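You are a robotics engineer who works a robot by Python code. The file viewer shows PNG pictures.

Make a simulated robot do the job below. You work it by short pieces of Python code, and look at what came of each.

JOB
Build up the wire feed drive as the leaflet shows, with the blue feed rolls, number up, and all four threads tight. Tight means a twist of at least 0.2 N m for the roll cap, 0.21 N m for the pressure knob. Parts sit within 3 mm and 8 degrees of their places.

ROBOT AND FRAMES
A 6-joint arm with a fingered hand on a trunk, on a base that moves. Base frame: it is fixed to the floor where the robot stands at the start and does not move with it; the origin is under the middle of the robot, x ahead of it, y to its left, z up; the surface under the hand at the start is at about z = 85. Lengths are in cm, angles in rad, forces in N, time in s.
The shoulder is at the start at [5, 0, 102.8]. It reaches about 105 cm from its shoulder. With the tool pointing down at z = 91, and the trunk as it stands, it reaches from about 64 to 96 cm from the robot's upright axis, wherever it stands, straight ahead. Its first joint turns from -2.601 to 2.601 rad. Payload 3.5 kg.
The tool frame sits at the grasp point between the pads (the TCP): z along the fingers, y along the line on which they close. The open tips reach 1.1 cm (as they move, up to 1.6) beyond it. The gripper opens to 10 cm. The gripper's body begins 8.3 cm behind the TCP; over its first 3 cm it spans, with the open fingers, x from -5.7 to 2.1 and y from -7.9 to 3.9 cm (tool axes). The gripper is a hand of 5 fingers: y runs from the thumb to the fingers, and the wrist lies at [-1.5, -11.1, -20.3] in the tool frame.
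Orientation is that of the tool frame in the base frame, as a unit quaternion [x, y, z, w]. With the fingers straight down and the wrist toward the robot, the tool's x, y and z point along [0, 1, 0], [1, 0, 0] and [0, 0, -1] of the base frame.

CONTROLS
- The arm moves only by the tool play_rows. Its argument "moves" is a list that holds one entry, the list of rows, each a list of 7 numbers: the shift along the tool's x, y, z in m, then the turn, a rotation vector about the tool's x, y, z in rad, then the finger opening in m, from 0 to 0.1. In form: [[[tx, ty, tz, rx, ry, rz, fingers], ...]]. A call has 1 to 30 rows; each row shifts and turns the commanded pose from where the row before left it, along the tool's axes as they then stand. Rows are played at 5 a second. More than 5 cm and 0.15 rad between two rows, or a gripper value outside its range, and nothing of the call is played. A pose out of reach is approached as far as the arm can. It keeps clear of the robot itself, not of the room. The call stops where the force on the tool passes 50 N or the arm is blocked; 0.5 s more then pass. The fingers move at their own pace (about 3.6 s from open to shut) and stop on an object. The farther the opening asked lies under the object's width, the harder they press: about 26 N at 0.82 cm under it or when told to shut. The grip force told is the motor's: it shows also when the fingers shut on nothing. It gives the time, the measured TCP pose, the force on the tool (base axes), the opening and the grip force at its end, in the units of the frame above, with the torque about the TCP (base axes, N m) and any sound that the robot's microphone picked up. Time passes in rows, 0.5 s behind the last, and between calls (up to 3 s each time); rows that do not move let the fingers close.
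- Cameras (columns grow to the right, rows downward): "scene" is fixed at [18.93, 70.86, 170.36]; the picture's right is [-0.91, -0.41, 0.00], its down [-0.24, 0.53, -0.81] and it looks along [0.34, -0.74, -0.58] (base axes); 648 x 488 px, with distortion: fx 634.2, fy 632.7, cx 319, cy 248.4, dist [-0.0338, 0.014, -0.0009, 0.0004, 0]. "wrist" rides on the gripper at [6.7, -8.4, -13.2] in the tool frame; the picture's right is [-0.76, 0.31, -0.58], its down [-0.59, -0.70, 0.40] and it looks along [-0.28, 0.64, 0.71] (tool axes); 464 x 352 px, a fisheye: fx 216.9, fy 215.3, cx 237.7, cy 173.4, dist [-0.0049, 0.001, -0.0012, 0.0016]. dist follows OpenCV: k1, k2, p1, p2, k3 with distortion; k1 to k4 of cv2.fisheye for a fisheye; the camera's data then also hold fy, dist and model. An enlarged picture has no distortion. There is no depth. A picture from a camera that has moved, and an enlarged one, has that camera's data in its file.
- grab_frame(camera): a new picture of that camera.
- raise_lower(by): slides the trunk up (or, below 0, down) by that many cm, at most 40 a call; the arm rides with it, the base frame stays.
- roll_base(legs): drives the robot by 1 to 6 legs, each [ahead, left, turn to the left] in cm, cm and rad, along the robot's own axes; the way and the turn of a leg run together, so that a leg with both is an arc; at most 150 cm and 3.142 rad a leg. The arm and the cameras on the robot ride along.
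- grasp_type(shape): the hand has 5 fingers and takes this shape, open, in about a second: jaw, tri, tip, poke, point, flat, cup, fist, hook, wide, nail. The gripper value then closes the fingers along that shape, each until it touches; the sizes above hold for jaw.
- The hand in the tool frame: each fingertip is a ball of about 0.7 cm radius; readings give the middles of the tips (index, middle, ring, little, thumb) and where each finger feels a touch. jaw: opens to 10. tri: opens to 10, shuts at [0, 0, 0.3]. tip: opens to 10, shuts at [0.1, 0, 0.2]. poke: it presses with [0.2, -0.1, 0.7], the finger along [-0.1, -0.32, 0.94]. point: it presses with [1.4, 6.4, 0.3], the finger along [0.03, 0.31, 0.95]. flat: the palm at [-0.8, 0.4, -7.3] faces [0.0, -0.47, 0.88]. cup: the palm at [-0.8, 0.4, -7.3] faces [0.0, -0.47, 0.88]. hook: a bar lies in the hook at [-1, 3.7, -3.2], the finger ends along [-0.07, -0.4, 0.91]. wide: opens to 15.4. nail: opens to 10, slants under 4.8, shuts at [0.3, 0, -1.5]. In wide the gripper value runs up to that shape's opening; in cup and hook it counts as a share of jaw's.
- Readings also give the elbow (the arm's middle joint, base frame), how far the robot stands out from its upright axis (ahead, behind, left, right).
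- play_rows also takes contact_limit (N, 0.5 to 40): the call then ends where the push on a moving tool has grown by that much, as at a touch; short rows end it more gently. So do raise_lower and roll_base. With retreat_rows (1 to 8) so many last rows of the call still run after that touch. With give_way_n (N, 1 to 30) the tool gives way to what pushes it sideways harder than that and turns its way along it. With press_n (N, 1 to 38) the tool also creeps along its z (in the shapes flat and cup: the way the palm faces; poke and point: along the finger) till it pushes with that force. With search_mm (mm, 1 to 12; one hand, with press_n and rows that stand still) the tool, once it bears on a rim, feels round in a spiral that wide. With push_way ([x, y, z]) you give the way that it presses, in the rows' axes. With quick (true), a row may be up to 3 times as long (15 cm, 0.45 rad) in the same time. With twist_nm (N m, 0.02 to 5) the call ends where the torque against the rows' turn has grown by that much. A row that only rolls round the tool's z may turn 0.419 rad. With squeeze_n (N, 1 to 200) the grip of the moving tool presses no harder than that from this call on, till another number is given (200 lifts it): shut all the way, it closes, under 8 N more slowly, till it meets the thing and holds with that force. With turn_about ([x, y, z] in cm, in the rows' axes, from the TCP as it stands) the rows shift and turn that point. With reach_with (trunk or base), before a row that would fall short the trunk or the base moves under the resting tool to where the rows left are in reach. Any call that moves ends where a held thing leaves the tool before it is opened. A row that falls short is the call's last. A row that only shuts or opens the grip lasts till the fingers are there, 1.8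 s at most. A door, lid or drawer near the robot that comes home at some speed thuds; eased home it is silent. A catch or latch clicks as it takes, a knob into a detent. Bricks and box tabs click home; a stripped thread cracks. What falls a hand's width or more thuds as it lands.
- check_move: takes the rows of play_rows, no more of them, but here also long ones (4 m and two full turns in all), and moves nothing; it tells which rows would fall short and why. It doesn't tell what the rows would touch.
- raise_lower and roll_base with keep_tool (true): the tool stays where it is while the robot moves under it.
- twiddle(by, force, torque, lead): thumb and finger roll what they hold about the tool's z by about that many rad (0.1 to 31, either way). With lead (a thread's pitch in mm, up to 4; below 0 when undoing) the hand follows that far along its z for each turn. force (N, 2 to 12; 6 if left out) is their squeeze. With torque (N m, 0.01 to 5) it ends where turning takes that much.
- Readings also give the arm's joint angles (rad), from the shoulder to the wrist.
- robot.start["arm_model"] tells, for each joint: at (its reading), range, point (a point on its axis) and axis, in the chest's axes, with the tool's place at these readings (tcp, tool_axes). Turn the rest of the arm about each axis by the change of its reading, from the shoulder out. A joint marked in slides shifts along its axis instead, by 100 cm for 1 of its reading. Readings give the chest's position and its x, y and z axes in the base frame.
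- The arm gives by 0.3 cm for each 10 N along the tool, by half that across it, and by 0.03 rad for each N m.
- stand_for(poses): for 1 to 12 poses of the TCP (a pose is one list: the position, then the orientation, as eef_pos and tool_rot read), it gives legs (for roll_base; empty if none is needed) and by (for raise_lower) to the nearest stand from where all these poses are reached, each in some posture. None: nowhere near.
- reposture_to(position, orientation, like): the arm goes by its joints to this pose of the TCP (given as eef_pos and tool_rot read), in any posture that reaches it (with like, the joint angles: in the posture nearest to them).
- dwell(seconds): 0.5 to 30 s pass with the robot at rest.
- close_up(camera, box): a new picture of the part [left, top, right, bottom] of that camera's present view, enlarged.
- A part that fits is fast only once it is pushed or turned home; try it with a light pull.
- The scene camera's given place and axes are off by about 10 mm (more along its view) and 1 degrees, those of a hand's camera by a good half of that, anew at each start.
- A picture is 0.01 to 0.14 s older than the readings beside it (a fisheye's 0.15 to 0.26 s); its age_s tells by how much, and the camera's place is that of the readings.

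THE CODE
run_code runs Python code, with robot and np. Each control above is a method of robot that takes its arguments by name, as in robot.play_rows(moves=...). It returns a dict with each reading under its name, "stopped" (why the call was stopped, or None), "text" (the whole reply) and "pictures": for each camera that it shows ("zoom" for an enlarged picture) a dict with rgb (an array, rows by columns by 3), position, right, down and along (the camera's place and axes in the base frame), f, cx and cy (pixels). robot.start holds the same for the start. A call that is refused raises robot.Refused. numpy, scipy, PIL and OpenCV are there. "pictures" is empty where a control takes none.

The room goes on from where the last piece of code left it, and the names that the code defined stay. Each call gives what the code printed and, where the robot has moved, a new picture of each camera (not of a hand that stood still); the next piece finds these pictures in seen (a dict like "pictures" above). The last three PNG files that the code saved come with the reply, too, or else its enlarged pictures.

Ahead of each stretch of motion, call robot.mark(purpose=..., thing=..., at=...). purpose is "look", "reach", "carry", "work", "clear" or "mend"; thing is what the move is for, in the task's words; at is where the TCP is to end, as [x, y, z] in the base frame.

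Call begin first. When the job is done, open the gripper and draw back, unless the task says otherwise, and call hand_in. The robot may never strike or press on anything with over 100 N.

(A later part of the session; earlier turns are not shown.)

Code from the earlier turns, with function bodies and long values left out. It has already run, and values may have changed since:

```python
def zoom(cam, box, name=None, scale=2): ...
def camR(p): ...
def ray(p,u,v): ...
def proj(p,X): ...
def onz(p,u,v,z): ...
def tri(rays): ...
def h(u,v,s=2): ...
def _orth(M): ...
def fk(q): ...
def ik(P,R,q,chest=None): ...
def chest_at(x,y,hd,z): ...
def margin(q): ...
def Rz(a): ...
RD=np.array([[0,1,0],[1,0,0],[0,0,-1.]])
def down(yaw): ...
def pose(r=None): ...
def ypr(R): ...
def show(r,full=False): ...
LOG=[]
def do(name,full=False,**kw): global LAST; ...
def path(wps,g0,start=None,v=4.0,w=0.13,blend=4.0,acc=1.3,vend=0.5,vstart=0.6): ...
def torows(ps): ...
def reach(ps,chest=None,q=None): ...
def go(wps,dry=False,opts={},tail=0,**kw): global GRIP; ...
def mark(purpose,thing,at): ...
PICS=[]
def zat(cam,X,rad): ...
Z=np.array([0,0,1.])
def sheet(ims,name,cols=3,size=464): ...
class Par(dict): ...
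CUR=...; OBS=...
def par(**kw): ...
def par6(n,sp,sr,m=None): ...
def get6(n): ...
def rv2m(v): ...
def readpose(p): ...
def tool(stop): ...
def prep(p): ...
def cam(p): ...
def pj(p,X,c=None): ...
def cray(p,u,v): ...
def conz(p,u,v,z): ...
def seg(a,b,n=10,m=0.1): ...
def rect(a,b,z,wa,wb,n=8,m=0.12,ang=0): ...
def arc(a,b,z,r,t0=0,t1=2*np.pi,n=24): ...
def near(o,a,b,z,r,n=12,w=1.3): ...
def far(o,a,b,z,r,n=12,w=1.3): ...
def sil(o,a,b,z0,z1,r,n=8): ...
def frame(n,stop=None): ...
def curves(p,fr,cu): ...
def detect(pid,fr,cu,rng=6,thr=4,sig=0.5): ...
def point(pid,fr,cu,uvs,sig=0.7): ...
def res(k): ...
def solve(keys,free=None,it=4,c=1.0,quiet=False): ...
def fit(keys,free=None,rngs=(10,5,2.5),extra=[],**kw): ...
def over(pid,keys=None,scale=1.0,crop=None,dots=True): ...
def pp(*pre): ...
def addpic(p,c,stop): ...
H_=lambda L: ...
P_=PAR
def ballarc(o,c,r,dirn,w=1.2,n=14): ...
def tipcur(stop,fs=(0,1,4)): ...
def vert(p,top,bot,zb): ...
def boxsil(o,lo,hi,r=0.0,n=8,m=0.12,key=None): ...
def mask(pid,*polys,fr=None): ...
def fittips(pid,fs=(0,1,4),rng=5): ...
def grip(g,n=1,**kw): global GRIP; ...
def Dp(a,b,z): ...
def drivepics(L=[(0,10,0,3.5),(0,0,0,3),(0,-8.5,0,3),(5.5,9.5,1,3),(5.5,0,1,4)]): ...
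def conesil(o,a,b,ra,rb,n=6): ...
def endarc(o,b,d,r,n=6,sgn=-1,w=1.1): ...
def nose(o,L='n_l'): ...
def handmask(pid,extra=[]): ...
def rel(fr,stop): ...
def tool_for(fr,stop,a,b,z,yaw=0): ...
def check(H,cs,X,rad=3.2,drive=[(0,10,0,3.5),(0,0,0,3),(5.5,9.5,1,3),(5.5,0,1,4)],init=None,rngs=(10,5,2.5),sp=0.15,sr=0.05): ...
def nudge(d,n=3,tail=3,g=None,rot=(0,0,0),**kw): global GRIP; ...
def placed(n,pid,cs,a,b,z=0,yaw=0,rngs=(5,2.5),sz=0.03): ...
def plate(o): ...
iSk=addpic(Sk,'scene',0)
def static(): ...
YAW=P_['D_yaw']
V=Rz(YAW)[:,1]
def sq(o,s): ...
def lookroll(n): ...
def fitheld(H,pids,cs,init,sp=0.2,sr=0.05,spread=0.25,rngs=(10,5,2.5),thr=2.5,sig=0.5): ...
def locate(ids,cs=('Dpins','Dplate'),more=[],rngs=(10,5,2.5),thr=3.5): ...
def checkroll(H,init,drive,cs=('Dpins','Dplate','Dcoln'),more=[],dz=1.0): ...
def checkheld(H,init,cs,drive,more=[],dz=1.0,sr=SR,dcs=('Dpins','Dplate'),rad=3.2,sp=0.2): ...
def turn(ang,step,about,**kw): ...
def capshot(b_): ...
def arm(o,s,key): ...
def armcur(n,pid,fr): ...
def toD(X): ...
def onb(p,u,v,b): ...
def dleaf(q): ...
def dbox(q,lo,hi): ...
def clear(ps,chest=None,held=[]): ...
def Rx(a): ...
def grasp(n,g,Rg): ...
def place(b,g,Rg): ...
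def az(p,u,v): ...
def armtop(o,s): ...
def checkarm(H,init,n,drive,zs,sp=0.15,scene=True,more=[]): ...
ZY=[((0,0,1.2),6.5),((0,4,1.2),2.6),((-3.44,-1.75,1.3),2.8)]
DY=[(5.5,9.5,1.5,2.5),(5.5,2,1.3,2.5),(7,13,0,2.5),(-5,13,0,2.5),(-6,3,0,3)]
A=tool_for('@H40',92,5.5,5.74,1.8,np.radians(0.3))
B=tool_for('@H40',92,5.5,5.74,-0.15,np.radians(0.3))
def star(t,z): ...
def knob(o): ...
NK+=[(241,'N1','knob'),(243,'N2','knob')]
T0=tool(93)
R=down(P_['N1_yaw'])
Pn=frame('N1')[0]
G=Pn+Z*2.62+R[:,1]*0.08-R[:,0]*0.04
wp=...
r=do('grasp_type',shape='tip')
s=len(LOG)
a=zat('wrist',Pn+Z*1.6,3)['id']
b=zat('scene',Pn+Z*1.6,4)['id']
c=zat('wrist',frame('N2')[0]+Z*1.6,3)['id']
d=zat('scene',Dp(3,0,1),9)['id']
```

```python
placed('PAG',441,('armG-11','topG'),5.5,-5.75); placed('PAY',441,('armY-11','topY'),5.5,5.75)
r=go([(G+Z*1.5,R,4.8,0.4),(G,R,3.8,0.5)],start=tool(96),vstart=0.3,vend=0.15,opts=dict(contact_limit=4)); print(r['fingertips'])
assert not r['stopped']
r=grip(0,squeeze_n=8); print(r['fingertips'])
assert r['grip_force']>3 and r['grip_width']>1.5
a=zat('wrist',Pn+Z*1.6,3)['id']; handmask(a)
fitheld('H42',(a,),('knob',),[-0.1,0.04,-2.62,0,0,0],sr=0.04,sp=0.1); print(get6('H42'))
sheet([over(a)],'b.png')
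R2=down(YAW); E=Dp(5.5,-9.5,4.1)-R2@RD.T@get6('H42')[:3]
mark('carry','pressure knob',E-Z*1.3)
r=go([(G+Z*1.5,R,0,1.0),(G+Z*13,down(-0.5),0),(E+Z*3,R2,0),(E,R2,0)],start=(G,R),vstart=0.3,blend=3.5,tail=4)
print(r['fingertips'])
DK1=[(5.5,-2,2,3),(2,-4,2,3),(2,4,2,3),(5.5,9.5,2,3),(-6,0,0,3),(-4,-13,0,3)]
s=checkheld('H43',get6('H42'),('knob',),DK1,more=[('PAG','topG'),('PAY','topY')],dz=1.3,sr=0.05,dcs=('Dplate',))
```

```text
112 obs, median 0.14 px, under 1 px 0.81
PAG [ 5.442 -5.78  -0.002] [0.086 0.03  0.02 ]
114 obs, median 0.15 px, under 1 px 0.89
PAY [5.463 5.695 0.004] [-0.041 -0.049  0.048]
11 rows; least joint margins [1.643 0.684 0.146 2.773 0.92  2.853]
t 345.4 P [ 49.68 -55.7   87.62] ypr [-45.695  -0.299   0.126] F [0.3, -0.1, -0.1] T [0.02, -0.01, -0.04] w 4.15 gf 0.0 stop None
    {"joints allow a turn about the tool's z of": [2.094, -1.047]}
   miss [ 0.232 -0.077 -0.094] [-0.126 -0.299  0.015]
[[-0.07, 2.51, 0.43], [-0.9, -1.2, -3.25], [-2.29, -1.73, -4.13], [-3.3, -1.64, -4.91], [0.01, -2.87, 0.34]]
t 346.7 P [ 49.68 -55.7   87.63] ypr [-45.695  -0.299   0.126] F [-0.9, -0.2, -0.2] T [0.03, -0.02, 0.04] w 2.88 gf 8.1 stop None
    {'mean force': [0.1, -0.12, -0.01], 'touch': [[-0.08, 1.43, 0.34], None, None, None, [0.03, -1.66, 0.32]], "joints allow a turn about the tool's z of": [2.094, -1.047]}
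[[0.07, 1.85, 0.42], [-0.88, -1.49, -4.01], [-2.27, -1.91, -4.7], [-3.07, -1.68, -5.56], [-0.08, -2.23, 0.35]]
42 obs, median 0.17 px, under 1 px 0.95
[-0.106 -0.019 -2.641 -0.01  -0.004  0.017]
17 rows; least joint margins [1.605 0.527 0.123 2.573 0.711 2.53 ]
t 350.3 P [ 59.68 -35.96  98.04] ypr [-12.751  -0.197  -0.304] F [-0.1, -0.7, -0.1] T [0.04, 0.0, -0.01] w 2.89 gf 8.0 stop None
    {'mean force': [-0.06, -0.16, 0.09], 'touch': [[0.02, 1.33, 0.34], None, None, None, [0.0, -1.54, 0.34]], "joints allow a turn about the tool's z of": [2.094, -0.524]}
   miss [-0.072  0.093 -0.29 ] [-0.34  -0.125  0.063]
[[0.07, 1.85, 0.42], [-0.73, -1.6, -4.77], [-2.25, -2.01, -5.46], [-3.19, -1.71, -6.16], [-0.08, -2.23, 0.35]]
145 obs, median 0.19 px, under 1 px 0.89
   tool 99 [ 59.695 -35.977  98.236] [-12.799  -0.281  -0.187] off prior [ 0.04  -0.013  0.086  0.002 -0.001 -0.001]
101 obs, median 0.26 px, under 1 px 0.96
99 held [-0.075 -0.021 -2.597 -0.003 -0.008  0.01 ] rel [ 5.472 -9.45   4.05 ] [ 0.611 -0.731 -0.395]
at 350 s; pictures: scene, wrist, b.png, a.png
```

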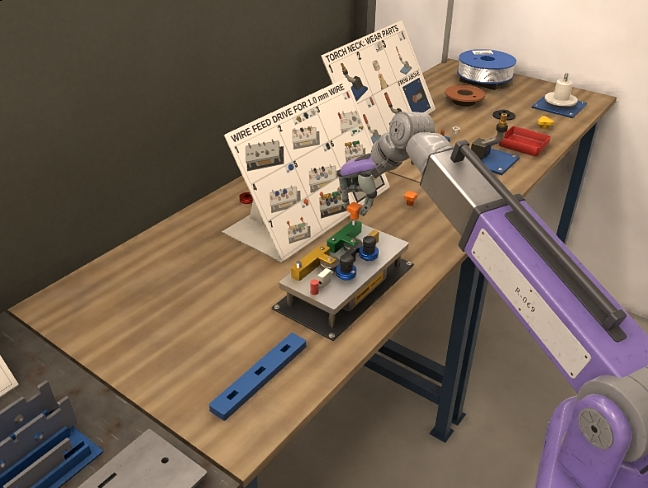

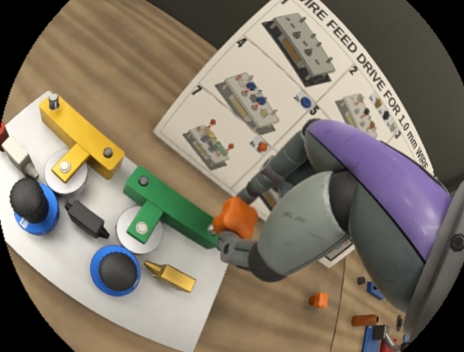

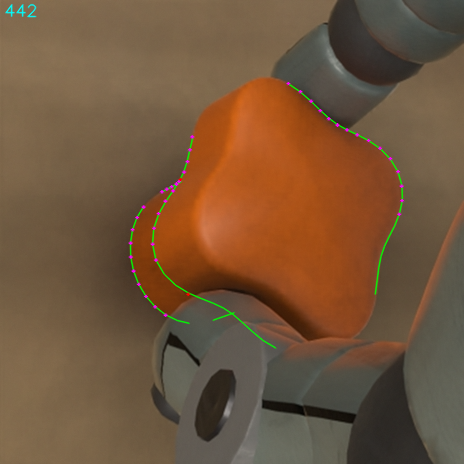

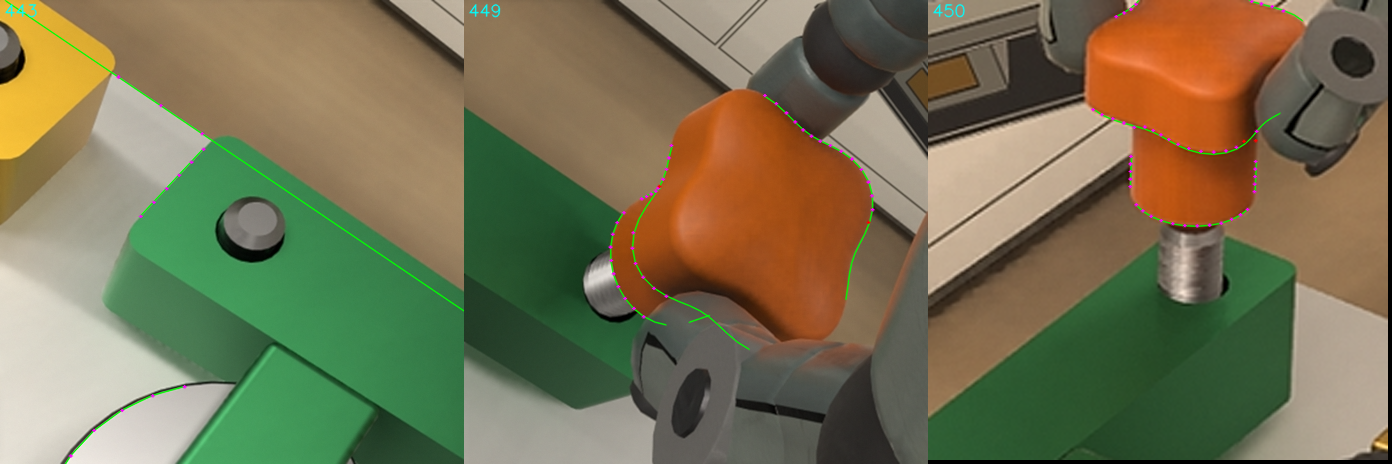

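```python
CUR['stem']=lambda o:knob(o)[2:]
def knobyaw(H,pids):
    best=None; base=get6(H)
    for y in np.radians(np.arange(-45,45,7.5)):
        par6(H,np.array([0.08,0.08,0.2]),np.array([0.015,0.015,0.2]),np.r_[base[:5],y]); keys=[(i,'@'+H,'knob') for i in pids]
        for rng in (7,4,2.5):
            for k in keys: detect(*k,rng=rng,thr=2.5)
            solve(keys,[H+'_'],it=1,c=max(rng/5,.5),quiet=True)
        sc=sum((1/(1+res(k)**2)).sum() for k in keys if k in OBS)
        if best is None or sc>best[0]: best=(sc,get6(H))
    par6(H,np.array([0.08,0.08,0.2]),np.array([0.015,0.015,0.2]),best[1]); fit(keys,free=[H+'_'],rngs=(3,2),thr=2.5)
    print('knob',get6(H),*rel('@'+H,PICS[pids[0]]['stop']))
    sheet([over(pids[0],keys),over(pids[1],keys,2.3,(224,150,424,350))],'a.png')
MK=[('PAG','topG'),('PAY','topY')]
A=tool_for('@H43',99,5.5,-9.5,3.65); B=tool_for('@H43',99,5.5,-9.5,2.35)
mark('carry','pressure knob',B[0]+Z*0.4)
r=go([(*A,0,0.25),(*B,0,0.15)],start=tool(99),vstart=0.2,vend=0.15,blend=0.1,opts=dict(contact_limit=2.5),tail=2); print(r['fingertips'])
s=checkheld('H44',get6('H43'),('knob',),DK1,more=MK,dz=1.3,sr=0.04,dcs=('Dplate',))
q,ang=rel('@H44',s)
if q[2]<3.05 and np.hypot(q[0]-5.5,q[1]+9.5)<0.12 and max(abs(ang[1:]))<3:
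    mark('work','pressure knob',B[0])
    r=do('twiddle',by=20,force=7,torque=0.07,lead=1.6); GRIP=r['grip_width']; print(r['fingertips'])
    s=checkheld('H45',get6('H44'),('stem',),DK1,more=MK,dz=1.3,sr=0.01,dcs=('Dplate',))
    knobyaw('H45',[len(PICS)-2,len(PICS)-1])
```

```text
13 rows; least joint margins [1.896 0.573 0.12  2.584 0.757 2.544]
t 352.9 P [ 59.88 -36.06  96.85] ypr [-13.235   0.502   0.105] F [-1.7, 0.9, 0.4] T [-0.01, -0.03, -0.01] w 2.89 gf 7.4 stop stopped in row 10: the force on the tool changed by as much as was asked; the commanded pose now lies on the row's line, as far along as the tool got
    {'touch': [[0.0, 1.31, 0.35], None, None, None, [0.08, -1.6, 0.3]], "joints allow a turn about the tool's z of": [2.094, -0.698], 'stopped in row 10': "the force on the tool changed by as much as was asked; the commanded pose now lies on the row's line, as far along as the tool got"}
   miss [ 0.14  -0.002  0.315] [-0.082  0.067  0.174]
[[0.07, 1.85, 0.42], [-0.73, -1.6, -4.77], [-2.25, -2.01, -5.46], [-3.19, -1.71, -6.16], [-0.08, -2.23, 0.35]]
138 obs, median 0.19 px, under 1 px 0.88
   tool 100 [ 59.727 -36.055  96.951] [-13.303   0.548   0.067] off prior [-0.058 -0.085  0.044 -0.001 -0.    -0.001]
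102 obs, median 0.33 px, under 1 px 0.96
100 held [-0.041 -0.025 -2.593 -0.003 -0.019  0.011] rel [ 5.517 -9.51   2.77 ] [ 0.114 -0.564 -0.085]
t 394.7 P [ 59.9  -36.08  96.49] ypr [-13.235   0.502   0.105] F [0.7, 0.5, -0.2] T [0.01, 0.02, 0.01] w 3.69 gf 0.1 stop the twist at the wrist rose to the torque asked for
    {'fingers rolled': 14.172, 'strokes': 21}
[[-0.05, 2.37, 0.42], [-0.95, -1.27, -3.77], [-2.41, -1.82, -4.4], [-3.26, -1.75, -5.41], [0.05, -2.62, 0.21]]
139 obs, median 0.24 px, under 1 px 0.86
   tool 101 [ 59.692 -36.071  96.564] [-13.292   0.536   0.101] off prior [-0.093 -0.026  0.001  0.001  0.    -0.   ]
35 obs, median 0.25 px, under 1 px 0.89
101 held [-0.023 -0.011 -2.652 -0.001 -0.016  0.011] rel [ 5.504 -9.519  2.324] [ 0.123 -0.38   0.064]
102 obs, median 0.48 px, under 1 px 0.88
knob [-0.03  -0.011 -2.652 -0.016 -0.004 -0.757] [ 5.497 -9.519  2.324] [-43.868  -0.323  -0.791]
at 395 s; pictures: scene, wrist, a.png
```

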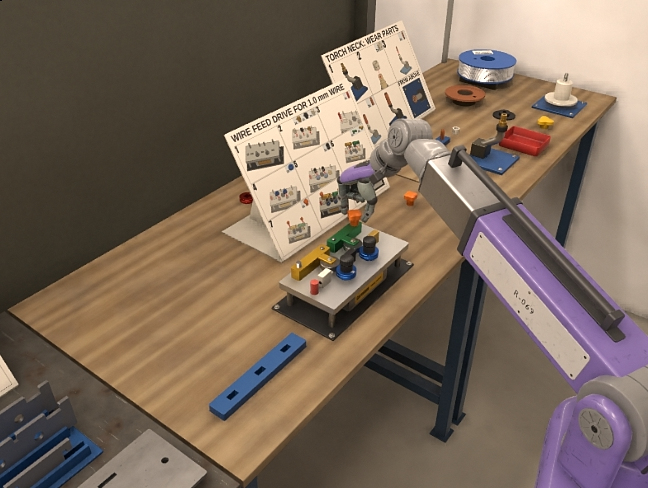

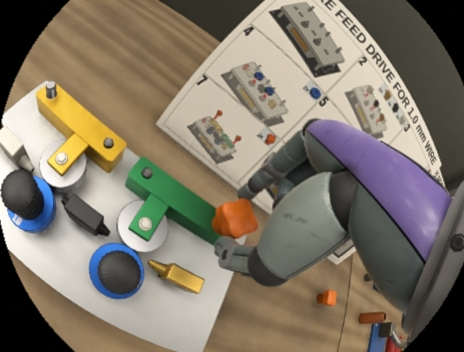

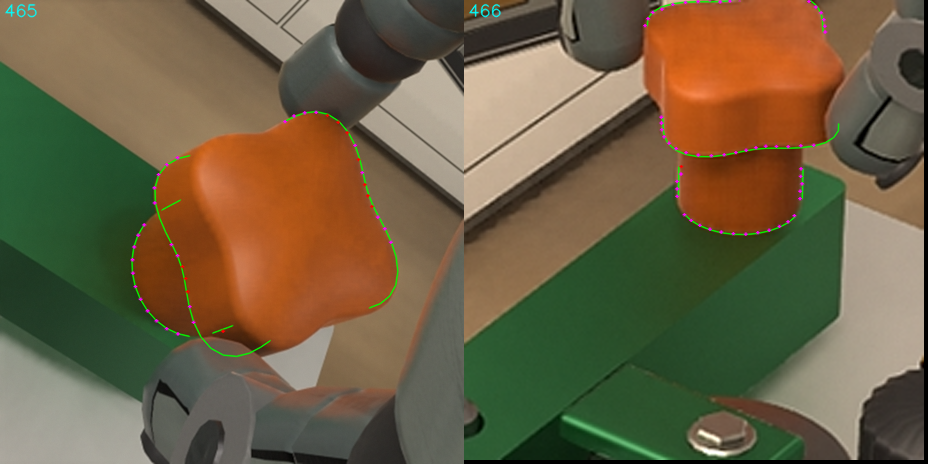

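```python
T0=tool(101); R=down(P_['N2_yaw']); Pn=frame('N2')[0]; G=Pn+Z*2.62+R[:,1]*0.08-R[:,0]*0.04
wp=[(T0[0]+Z*0.5,T0[1],4.4,0.4),(T0[0]+Z*4,T0[1],4.7),(G+Z*9,R,4.8),(G+Z*2.4,R,4.8)]
print(clear(go(wp,start=T0,dry=True,blend=3,vstart=0.2)))
mark('reach','second pressure knob',G)
r=go(wp,start=T0,blend=3,vstart=0.2,tail=3)
s=len(LOG); a=zat('wrist',Pn+Z*1.6,3)['id']; b=zat('scene',Pn+Z*1.6,4)['id']
locate([a],cs=(),more=[('N2','knob')],rngs=(14,7,3)); print(s,R.T@(tool(s)[0]-G))
sheet([over(a),over(b,[(b,'N2','knob')],2.3,(224,150,424,350))],'a.png')
```

```text
13 rows; least joint margins [1.563 0.548 0.043 2.351 0.673 2.061]
{'leaf': 7.3, 'wall': 38.7, 'drive_arm': 6.0, 'table_arm': 10.8}
16 rows; least joint margins [1.563 0.548 0.043 2.351 0.673 2.061]
t 398.1 P [ 55.28 -62.68  89.91] ypr [-6.733  0.     0.   ] F [-0.2, 0.6, 0.5] T [0.01, -0.01, -0.02] w 4.72 gf 0.0 stop None
    {'mean force': [0.16, 0.1, -0.16], "joints allow a turn about the tool's z of": [2.269, -0.349]}
   miss [ 0.205  0.136 -0.204] [ 0.     0.    -0.018]
55 obs, median 0.43 px, under 1 px 0.89
   tool 102 [ 55.206 -62.85   90.113] [-6.642  0.335  0.306] off prior [ 0.073 -0.108  0.149  0.006  0.005  0.002]
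102 [-0.019  0.135 -2.399]
at 398 s; pictures: scene, wrist, a.png
```

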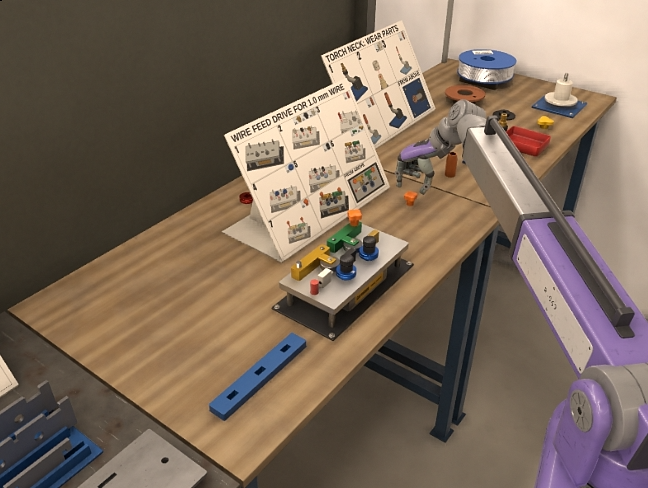

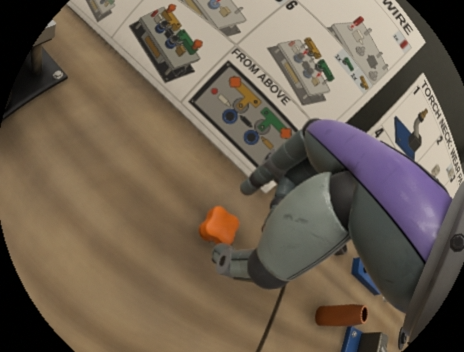

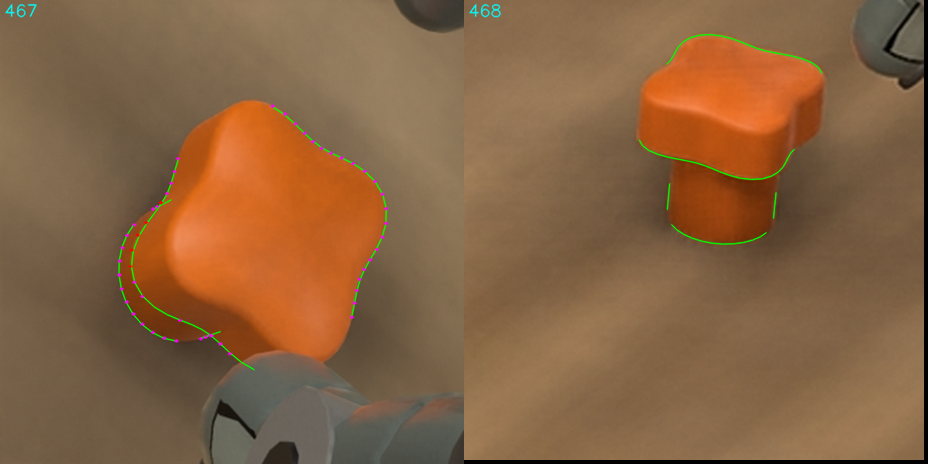

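```python
T0=(tool(102)[0],R)
r=go([(G,R,4.1,0.8)],start=T0,vstart=0.5,vend=0.2)
r=grip(0,squeeze_n=8); print(r['fingertips'])
assert r['grip_force']>3 and r['grip_width']>1.5
a=zat('wrist',Pn+Z*1.6,3)['id']; handmask(a)
fitheld('H46',(a,),('knob',),[-0.1,0.0,-2.62,0,0,0],sr=0.04,sp=0.1); print(get6('H46'))
R2=down(YAW); E=Dp(5.5,9.5,4.1)-R2@RD.T@get6('H46')[:3]
mark('carry','second pressure knob',E-Z*1.3)
r=go([(G+Z*1.5,R,0,1.0),(G+Z*14.3+V*4,R,0),(E+Z*3.5,R2,0),(E,R2,0)],start=(G,R),vstart=0.3,blend=3.5,tail=4)
print(r['fingertips'])
DK2=[(-5,13,0,3),(6,13,0,3),(-6,3,0,3),(-6,-8,0,3)]
s=checkheld('H47',get6('H46'),('knob',),DK2,dz=1.3,sr=0.05,dcs=('Dplate',))
```

```text
4 rows; least joint margins [1.563 0.737 0.047 2.347 0.74  2.046]
t 399.2 P [ 55.12 -62.89  87.73] ypr [-6.733  0.     0.   ] F [-0.2, -0.3, 0.0] T [0.01, 0.01, 0.01] w 4.03 gf 0.0 stop None
    {"joints allow a turn about the tool's z of": [2.269, -0.524]}
   miss [ 0.045 -0.074  0.016] [ 0.     0.    -0.018]
t 400.7 P [ 55.12 -62.88  87.73] ypr [-6.733  0.     0.   ] F [-0.1, -0.6, -0.4] T [0.03, -0.06, -0.02] w 2.44 gf 7.8 stop None
    {'mean force': [0.12, -0.03, 0.08], 'touch': [[0.07, 1.21, 0.41], None, None, None, [0.05, -1.84, 0.29]], "joints allow a turn about the tool's z of": [2.269, -0.524]}
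[[0.15, 1.7, 0.37], [-0.91, -1.51, -4.09], [-2.2, -1.89, -4.8], [-3.12, -1.78, -5.77], [0.01, -2.35, 0.38]]
43 obs, median 0.19 px, under 1 px 0.98
[-0.119  0.064 -2.636 -0.002 -0.002 -0.007]
23 rows; least joint margins [1.563 0.49  0.049 2.347 0.628 2.046]
t 406.5 P [ 63.86 -17.47  98.3 ] ypr [-12.591   0.      0.   ] F [0.7, -0.2, -0.6] T [0.01, 0.02, 0.0] w 2.43 gf 8.2 stop None
    {'mean force': [-0.07, -0.14, -0.24], 'touch': [[-0.03, 1.39, 0.46], None, None, None, [-0.02, -1.84, 0.29]], "joints allow a turn about the tool's z of": [1.92, -0.873]}
   miss [-0.1    0.139 -0.024] [0.    0.    0.224]
[[-0.01, 1.64, 0.36], [-0.8, -1.5, -4.84], [-2.32, -1.87, -5.41], [-3.18, -1.65, -6.22], [0.01, -2.35, 0.38]]
29 obs, median 0.04 px, under 1 px 1.00
   tool 105 [ 63.776 -17.59   98.363] [-12.539   0.052  -0.002] off prior [-0.117 -0.093  0.057 -0.     0.001  0.   ]
88 obs, median 0.25 px, under 1 px 0.86
105 held [-0.083 -0.044 -2.908  0.005 -0.016  0.005] rel [5.35  9.37  3.866] [ 0.574 -0.88   0.286]
at 407 s; pictures: scene, wrist, a.png
```

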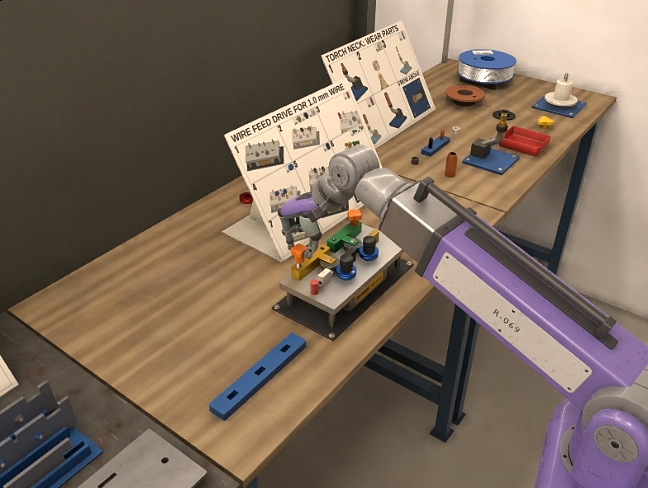

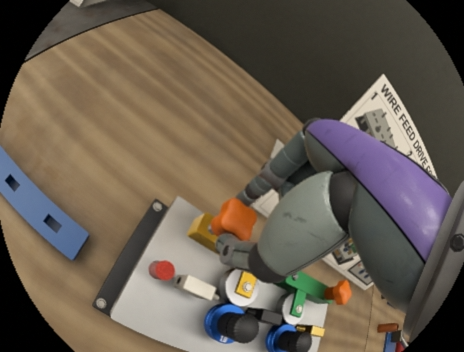

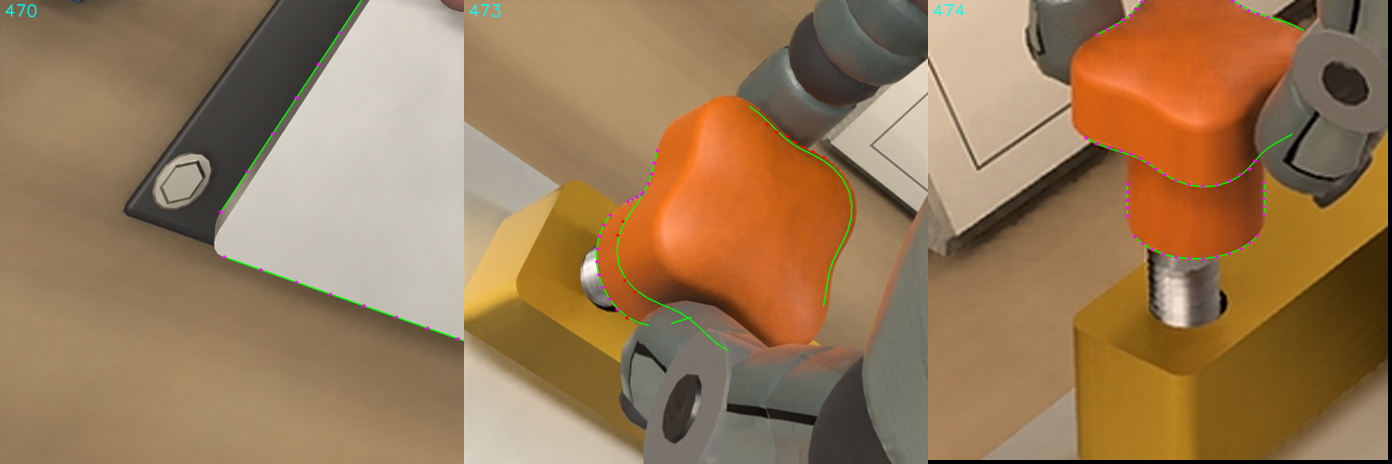

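```python
for k in [k for k in OBS if PICS[k[0]]['stop']==105]: OBS.pop(k)
placed('PF',441,('felttop',),0,11.7,-1.4); placed('Pwh',441,('guide',),0,8.5)
DK2=[(5.5,11.5,1,2.8),(0,10.5,2,3.2),(2,4,2,3),(-5,13,0,3),(-6,3,0,3)]; MK2=[('PAY','topY'),('PAY','armY-11'),('PF','felttop')]
s=checkheld('H47',get6('H46'),('knob',),DK2,more=MK2,dz=1.3,sr=0.03,dcs=('Dplate',),sp=0.1)
sheet([over(p['id']) for p in PICS[-7:-3]],'b.png',cols=4)
```

```text
40 obs, median 0.10 px, under 1 px 0.95
PF [-0.071 11.756 -1.412] [ 0.    -0.256 -0.177]
39 obs, median 0.27 px, under 1 px 1.00
Pwh [-0.025  8.504  0.008] [1.383 0.279 0.711]
147 obs, median 0.26 px, under 1 px 0.80
   tool 105 [ 63.789 -17.426  98.364] [-12.525  -0.108   0.021] off prior [-0.104  0.071  0.058 -0.001 -0.001  0.001]
96 obs, median 0.49 px, under 1 px 0.67
105 held [-0.199  0.032 -2.676  0.002 -0.021  0.015] rel [5.217 9.609 4.099] [ 1.137 -1.312  0.118]
at 407 s; pictures: a.png, b.png
```

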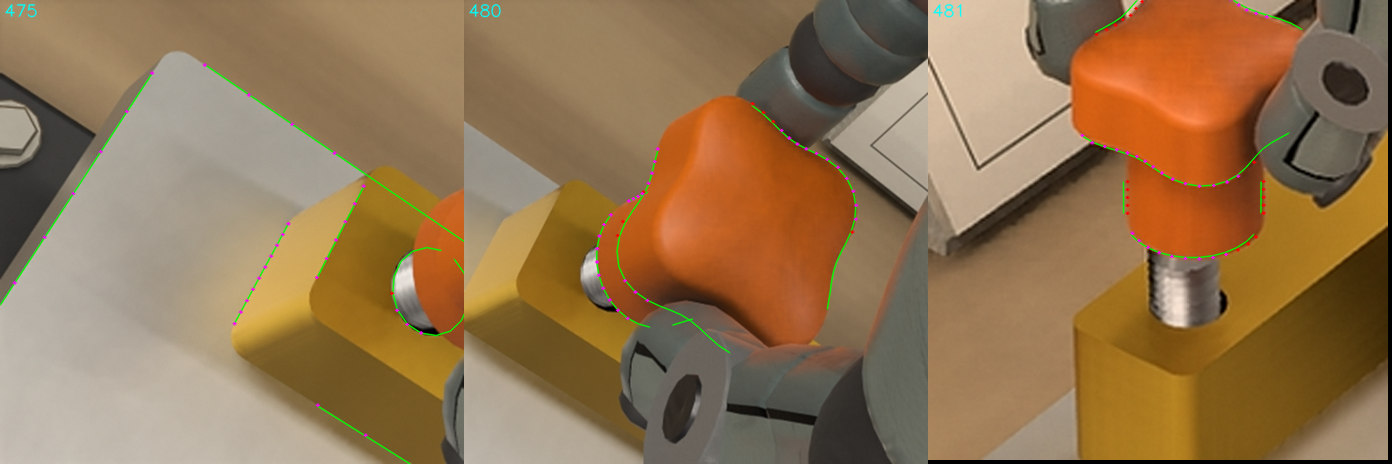

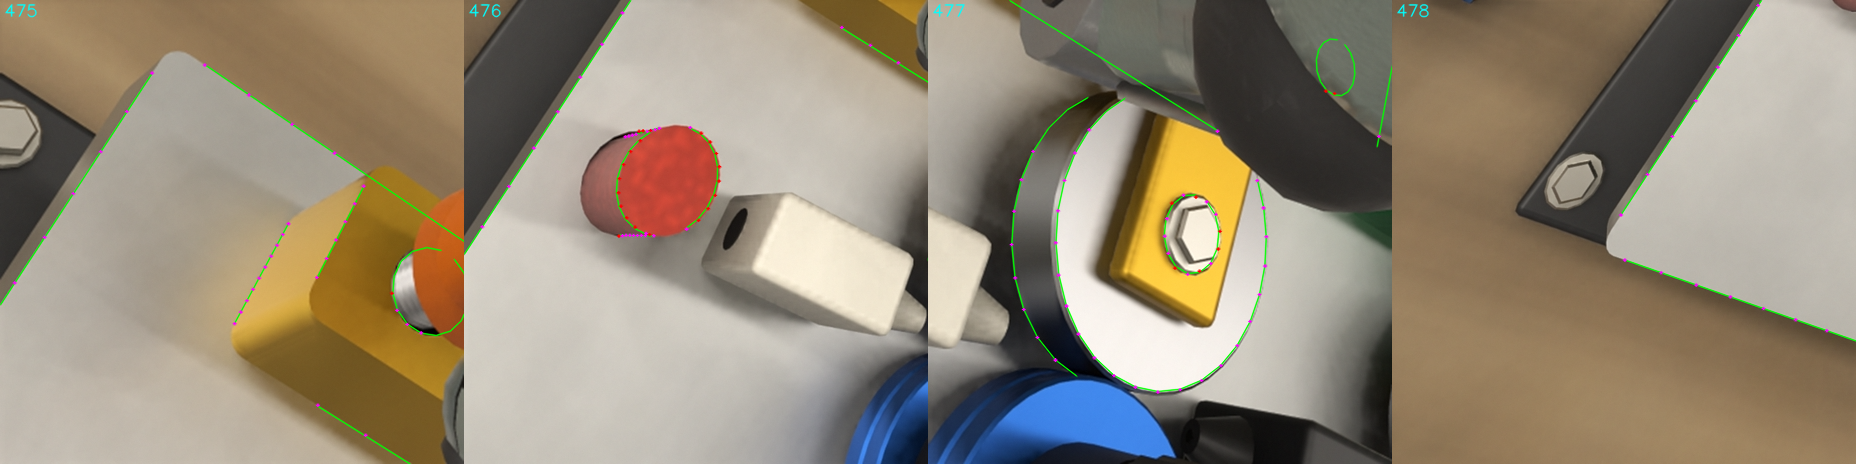

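```python
A=tool_for('@H47',105,5.5,9.5,3.65); B=tool_for('@H47',105,5.5,9.5,2.35)
mark('carry','second pressure knob',B[0]+Z*0.4)
r=go([(*A,0,0.2),(*B,0,0.15)],start=tool(105),vstart=0.2,vend=0.15,blend=0.08,opts=dict(contact_limit=2.5),tail=2); print(r['fingertips'])
s=checkheld('H48',get6('H47'),('knob',),DK2,more=MK2,dz=1.3,sr=0.03,dcs=('Dplate',),sp=0.1)
q,ang=rel('@H48',s)
if q[2]<3.0 and np.hypot(q[0]-5.5,q[1]-9.5)<0.12 and max(abs(ang[1:]))<3:
    mark('work','second pressure knob',B[0])
    r=do('twiddle',by=20,force=7,torque=0.07,lead=1.9); GRIP=r['grip_width']; print(r['fingertips'])
    s=checkheld('H49',get6('H48'),('stem',),DK2,more=MK2,dz=1.3,sr=0.01,dcs=('Dplate',))
    knobyaw('H49',[len(PICS)-2,len(PICS)-1])
```

```text
16 rows; least joint margins [2.223 0.546 0.071 2.781 0.775 2.874]
t 409.6 P [ 64.27 -17.7   97.05] ypr [-13.648   1.126  -0.135] F [0.6, 1.3, -1.2] T [-0.01, 0.0, 0.01] w 2.39 gf 7.3 stop stopped in row 13: the force on the tool changed by as much as was asked; the commanded pose now lies on the row's line, as far along as the tool got
    {'touch': [[0.05, 1.32, 0.34], None, None, None, [-0.03, -1.83, 0.27]], "joints allow a turn about the tool's z of": [1.745, -0.873], 'stopped in row 13': "the force on the tool changed by as much as was asked; the commanded pose now lies on the row's line, as far along as the tool got"}
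   miss [ 0.17  -0.093  0.44 ] [-0.036 -0.069  0.017]
[[-0.01, 1.64, 0.36], [-0.8, -1.5, -4.84], [-2.32, -1.87, -5.41], [-3.18, -1.65, -6.22], [0.01, -2.35, 0.38]]
148 obs, median 0.22 px, under 1 px 0.83
   tool 106 [ 64.091 -17.647  97.018] [-13.511   1.01   -0.291] off prior [-0.131  0.031  0.022 -0.004 -0.002  0.002]
99 obs, median 0.38 px, under 1 px 0.91
106 held [-0.235  0.101 -2.601 -0.004 -0.032 -0.006] rel [5.475 9.52  2.833] [-1.021 -0.852 -0.53 ]
t 455.3 P [ 64.23 -17.74  96.54] ypr [-13.809   1.216  -0.066] F [-0.1, 0.1, 0.9] T [-0.01, -0.01, -0.02] w 3.21 gf 0.0 stop the twist at the wrist rose to the torque asked for
    {'fingers rolled': 14.312, 'strokes': 23}
[[0.05, 2.23, 0.32], [-0.79, -1.34, -3.83], [-2.3, -1.69, -4.37], [-3.23, -1.61, -5.41], [0.15, -2.73, 0.2]]
137 obs, median 0.29 px, under 1 px 0.78
   tool 107 [ 64.049 -17.681  96.652] [-13.801   1.123  -0.189] off prior [-0.125  0.064  0.061 -0.002 -0.002  0.001]
32 obs, median 0.18 px, under 1 px 1.00
107 held [-0.169  0.12  -2.714 -0.003 -0.036 -0.006] rel [5.501 9.501 2.352] [-1.315 -0.939 -0.355]
94 obs, median 0.31 px, under 1 px 0.85
knob [-0.197  0.167 -2.701  0.001 -0.014 -0.789] [5.474 9.547 2.366] [-46.217   0.1    -0.322]
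at 455 s; pictures: scene, wrist, a.png
```

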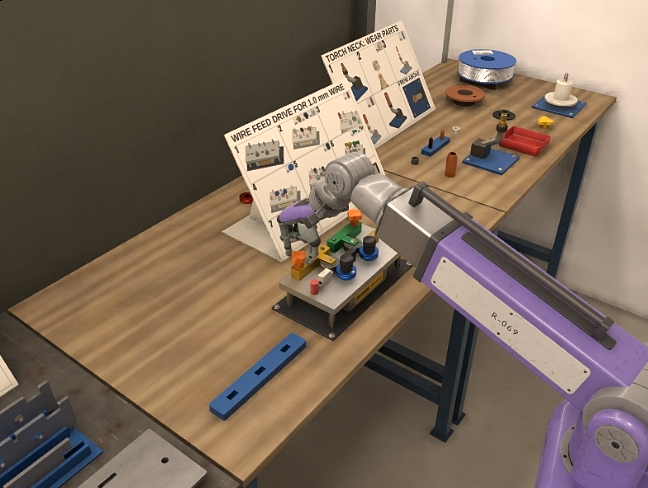

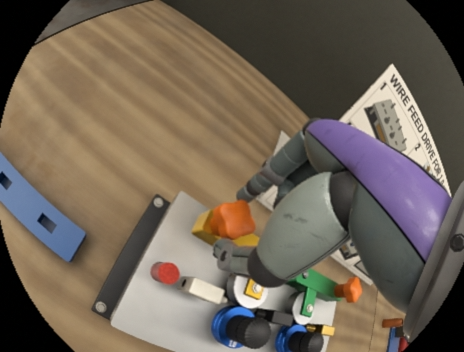

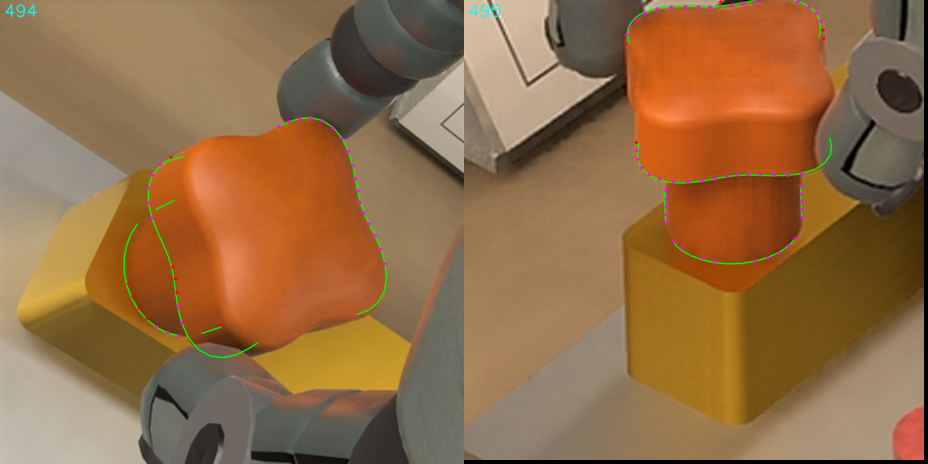

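```python
T0=tool(107); R=down(np.radians(3)); C=Dp(5.5,9.5,4.95)+R[:,1]*0.1-R[:,0]*0.04
mark('reach','second pressure knob',C)
r=go([(T0[0]+Z*0.6,T0[1],4.4,0.4),(C+Z*3.0,R,6.5,1.0)],start=T0,vstart=0.2,blend=0.3,v=2)
r=do('grasp_type',shape='tri'); GRIP=r['grip_width']
r=go([(C+Z*1.0,R,5.4,0.25),(C,R,4.2,0.3)],start=(C+Z*3,R),vstart=0.2,vend=0.2,tail=3); print(r['fingertips'])
s=checkheld('H50',[-0.1,0.04,-2.6,0,0,np.radians(-46.2)+YAW-np.radians(3)],('knob',),DK2,more=MK2,dz=1.3,sr=0.02,dcs=('Dplate',),sp=0.15)
```

```text
7 rows; least joint margins [2.17  0.534 0.074 2.586 0.718 2.556]
t 457.2 P [ 64.05 -17.65  99.45] ypr [ 3.    -0.004  0.162] F [0.5, -0.4, 0.7] T [-0.04, 0.03, -0.02] w 5.9 gf 0.0 stop None
    {"joints allow a turn about the tool's z of": [2.094, -0.524]}
   miss [ 0.089 -0.095 -0.088] [ 0.162  0.004 -0.   ]
t 458.2 P [ 64.05 -17.66  99.44] ypr [2.917 0.075 0.245] F [0.4, -0.1, -1.0] T [-0.03, -0.01, 0.0] w 9.67 gf 0.0 stop None
15 rows; least joint margins [2.17  0.534 0.08  2.582 0.718 2.542]
t 461.6 P [ 64.09 -17.52  96.48] ypr [2.917 0.075 0.245] F [0.0, -0.2, 0.3] T [0.0, 0.01, -0.01] w 4.34 gf 0.0 stop None
    {'mean force': [0.01, 0.15, -0.05], "joints allow a turn about the tool's z of": [2.094, -0.524]}
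   miss [ 0.129  0.035 -0.058] [ 0.241  0.087 -0.083]
[[0.87, 2.92, 0.39], [-0.96, 2.8, 0.34], [-2.43, -1.59, -4.05], [-3.3, -1.67, -4.9], [0.0, -2.94, 0.3]]
135 obs, median 0.40 px, under 1 px 0.79
   tool 110 [ 63.985 -17.568  96.482] [ 2.907  0.088 -0.222] off prior [-0.004  0.086  0.02  -0.008 -0.     0.001]
115 obs, median 0.44 px, under 1 px 0.83
110 held [-0.123  0.083 -2.53  -0.009 -0.016 -1.057] rel [5.492 9.518 2.364] [-44.835  -1.071   0.346]
at 462 s; pictures: scene, wrist, a.png
```

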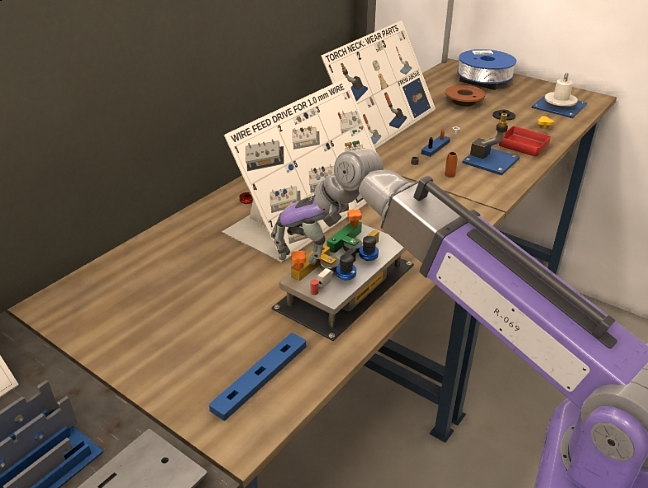

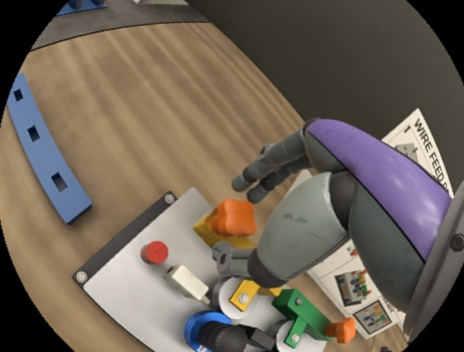

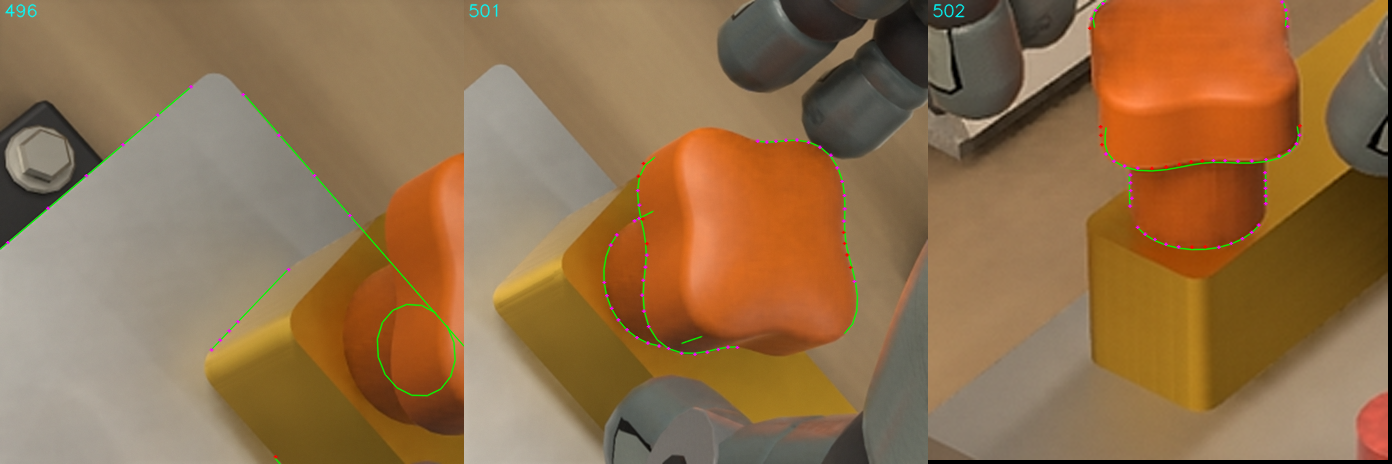

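```python
mark('work','second pressure knob',C)
r=grip(0,squeeze_n=20); print(r['fingertips'])
r=turn(0.7,0.05,[0.07,-0.12,0],twist_nm=0.29); print(r['fingertips'])
X=Dp(5.5,9.5,4); a=zat('wrist',X,3.2); b=zat('scene',X,4); sheet([over(a['id']),over(b['id'],None,2.3,(224,150,424,350))],'a.png')
```

```text
t 463.6 P [ 64.06 -17.53  96.46] ypr [2.755 0.079 0.083] F [-1.1, -0.4, 0.1] T [0.0, -0.03, -0.04] w 2.25 gf 20.5 stop None
    {'mean force': [-0.03, -0.06, 0.11], 'touch': [[0.68, 1.26, 0.42], [-0.72, 1.37, 0.26], None, None, [-0.08, -1.69, 0.24]], "joints allow a turn about the tool's z of": [2.094, -0.524]}
[[0.94, 1.62, 0.36], [-0.9, 1.58, 0.35], [-2.36, -1.79, -4.77], [-3.08, -1.71, -5.74], [0.05, -2.08, 0.2]]
t 466.2 P [ 64.03 -17.45  96.37] ypr [-16.26    0.115   0.229] F [1.1, 1.0, 0.5] T [-0.01, 0.05, 0.26] w 2.24 gf 19.5 stop stopped in row 8: the torque grew by the amount asked; the commanded pose is now the measured one
    {'touch': [[0.68, 1.31, 0.32], [-0.88, 1.24, 0.32], None, None, [-0.35, -1.64, 0.17]], "joints allow a turn about the tool's z of": [1.745, -0.873], 'stopped in row 8': 'the torque grew by the amount asked; the commanded pose is now the measured one'}
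[[1.05, 1.61, 0.36], [-0.99, 1.73, 0.28], [-2.25, -2.0, -5.54], [-3.19, -1.69, -6.32], [-0.35, -2.09, 0.21]]
at 466 s; pictures: scene, wrist, a.png
```

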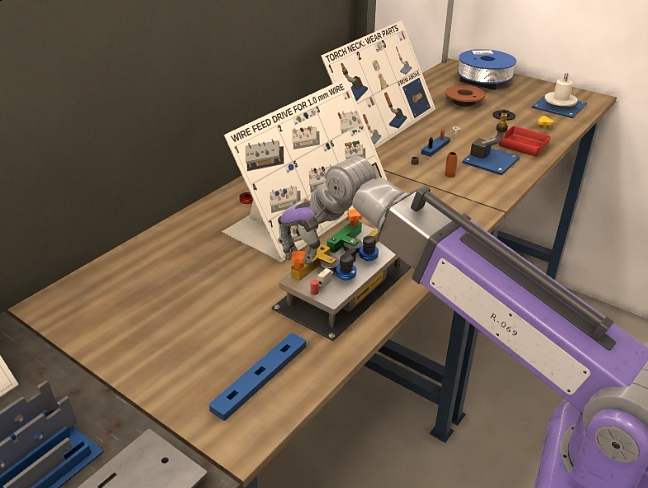

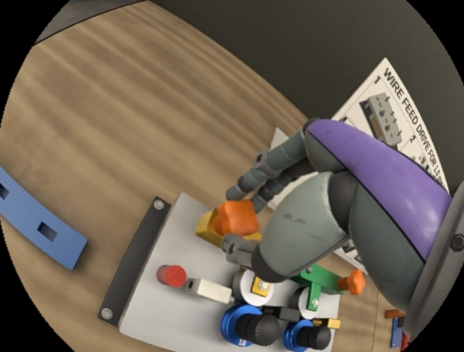

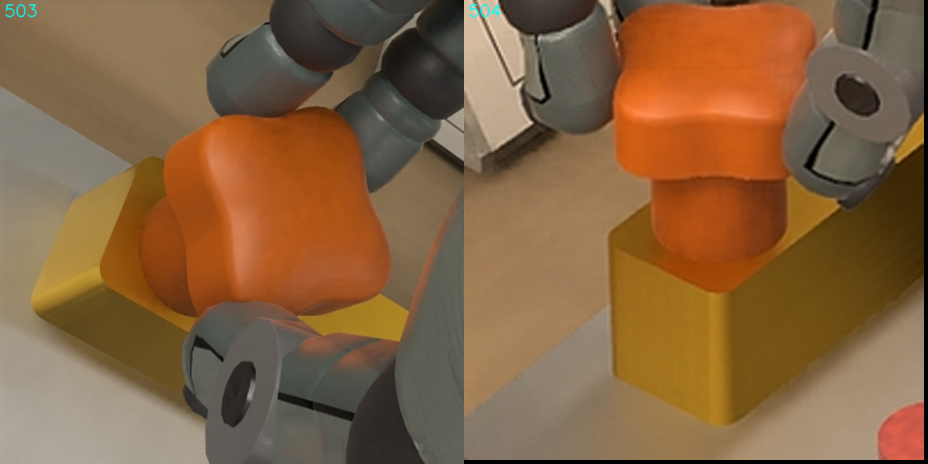

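```python
r=turn(0.04,0.02,[0.07,-0.12,0])
assert r['wrist_torque'][2]>0.245
mark('clear','second pressure knob',C+Z*3)
r=grip(4.4)
s=checkheld('H51',[-0.1,0.04,-2.55,0,0,0],('stem',),DK2,more=MK2,dz=1.3,sr=0.01,dcs=('Dplate',),sp=0.15); knobyaw('H51',[len(PICS)-2,len(PICS)-1])
T0=(tool(s)[0],pose()[1]); R=down(np.radians(-5)); C=Dp(5.5,-9.5,4.95)+R[:,1]*0.1-R[:,0]*0.04
mark('reach','pressure knob',C)
r=go([(T0[0]+Z*3.2,T0[1],4.8),(C+Z*3.2,R,4.8),(C,R,4.3,1.0)],start=T0,blend=1.4,tail=3)
s=checkheld('H52',[-0.1,0.04,-2.6,0,0,np.radians(-43.9)+YAW+np.radians(5)],('knob',),DK1,more=MK,dz=1.3,sr=0.02,dcs=('Dplate',),sp=0.15)
```

```text
t 466.9 P [ 64.03 -17.46  96.37] ypr [-18.485   0.119   0.227] F [0.6, 1.2, -0.4] T [0.02, 0.01, 0.36] w 2.24 gf 19.2 stop None
    {'touch': [[0.68, 1.26, 0.23], [-0.91, 1.25, 0.29], None, None, [-0.23, -1.55, 0.2]], "joints allow a turn about the tool's z of": [1.745, -1.047]}
t 468.6 P [ 64.   -17.47  96.4 ] ypr [-19.124   0.214   0.293] F [-0.6, -0.2, 0.7] T [-0.03, 0.01, 0.01] w 4.46 gf 0.1 stop None
    {'mean force': [0.24, 0.28, -0.16], "joints allow a turn about the tool's z of": [1.745, -1.047]}
107 obs, median 0.22 px, under 1 px 0.93
   tool 114 [ 63.869 -17.471  96.487] [-18.932  -0.143  -0.226] off prior [-0.099  0.059  0.008 -0.009 -0.003  0.004]
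34 obs, median 0.15 px, under 1 px 1.00
114 held [-0.034 -0.008 -2.503  0.004 -0.006  0.   ] rel [5.47  9.536 2.396] [-6.116 -0.504 -0.007]
105 obs, median 0.43 px, under 1 px 0.69
knob [-0.019 -0.02  -2.524 -0.01  -0.019 -0.85 ] [5.484 9.522 2.375] [-54.848  -1.391   0.394]
14 rows; least joint margins [1.873 0.525 0.066 2.494 0.699 2.382]
t 471.5 P [ 59.91 -36.17  96.45] ypr [-4.943 -0.415 -0.225] F [0.3, 0.3, -0.1] T [0.01, 0.02, 0.0] w 4.26 gf 0.0 stop None
    {'mean force': [0.03, -0.11, -0.2], "joints allow a turn about the tool's z of": [2.269, -0.524]}
   miss [ 0.169 -0.074 -0.088] [-0.261 -0.394  0.056]
150 obs, median 0.26 px, under 1 px 0.85
   tool 115 [ 59.864 -36.214  96.513] [-4.832 -0.531 -0.11 ] off prior [-0.029 -0.017 -0.007  0.002 -0.002  0.001]
119 obs, median 0.44 px, under 1 px 0.82
115 held [-0.247  0.127 -2.607 -0.005  0.004 -0.888] rel [ 5.514 -9.524  2.315] [-42.913  -0.481   0.001]
at 472 s; pictures: scene, wrist, a.png
```

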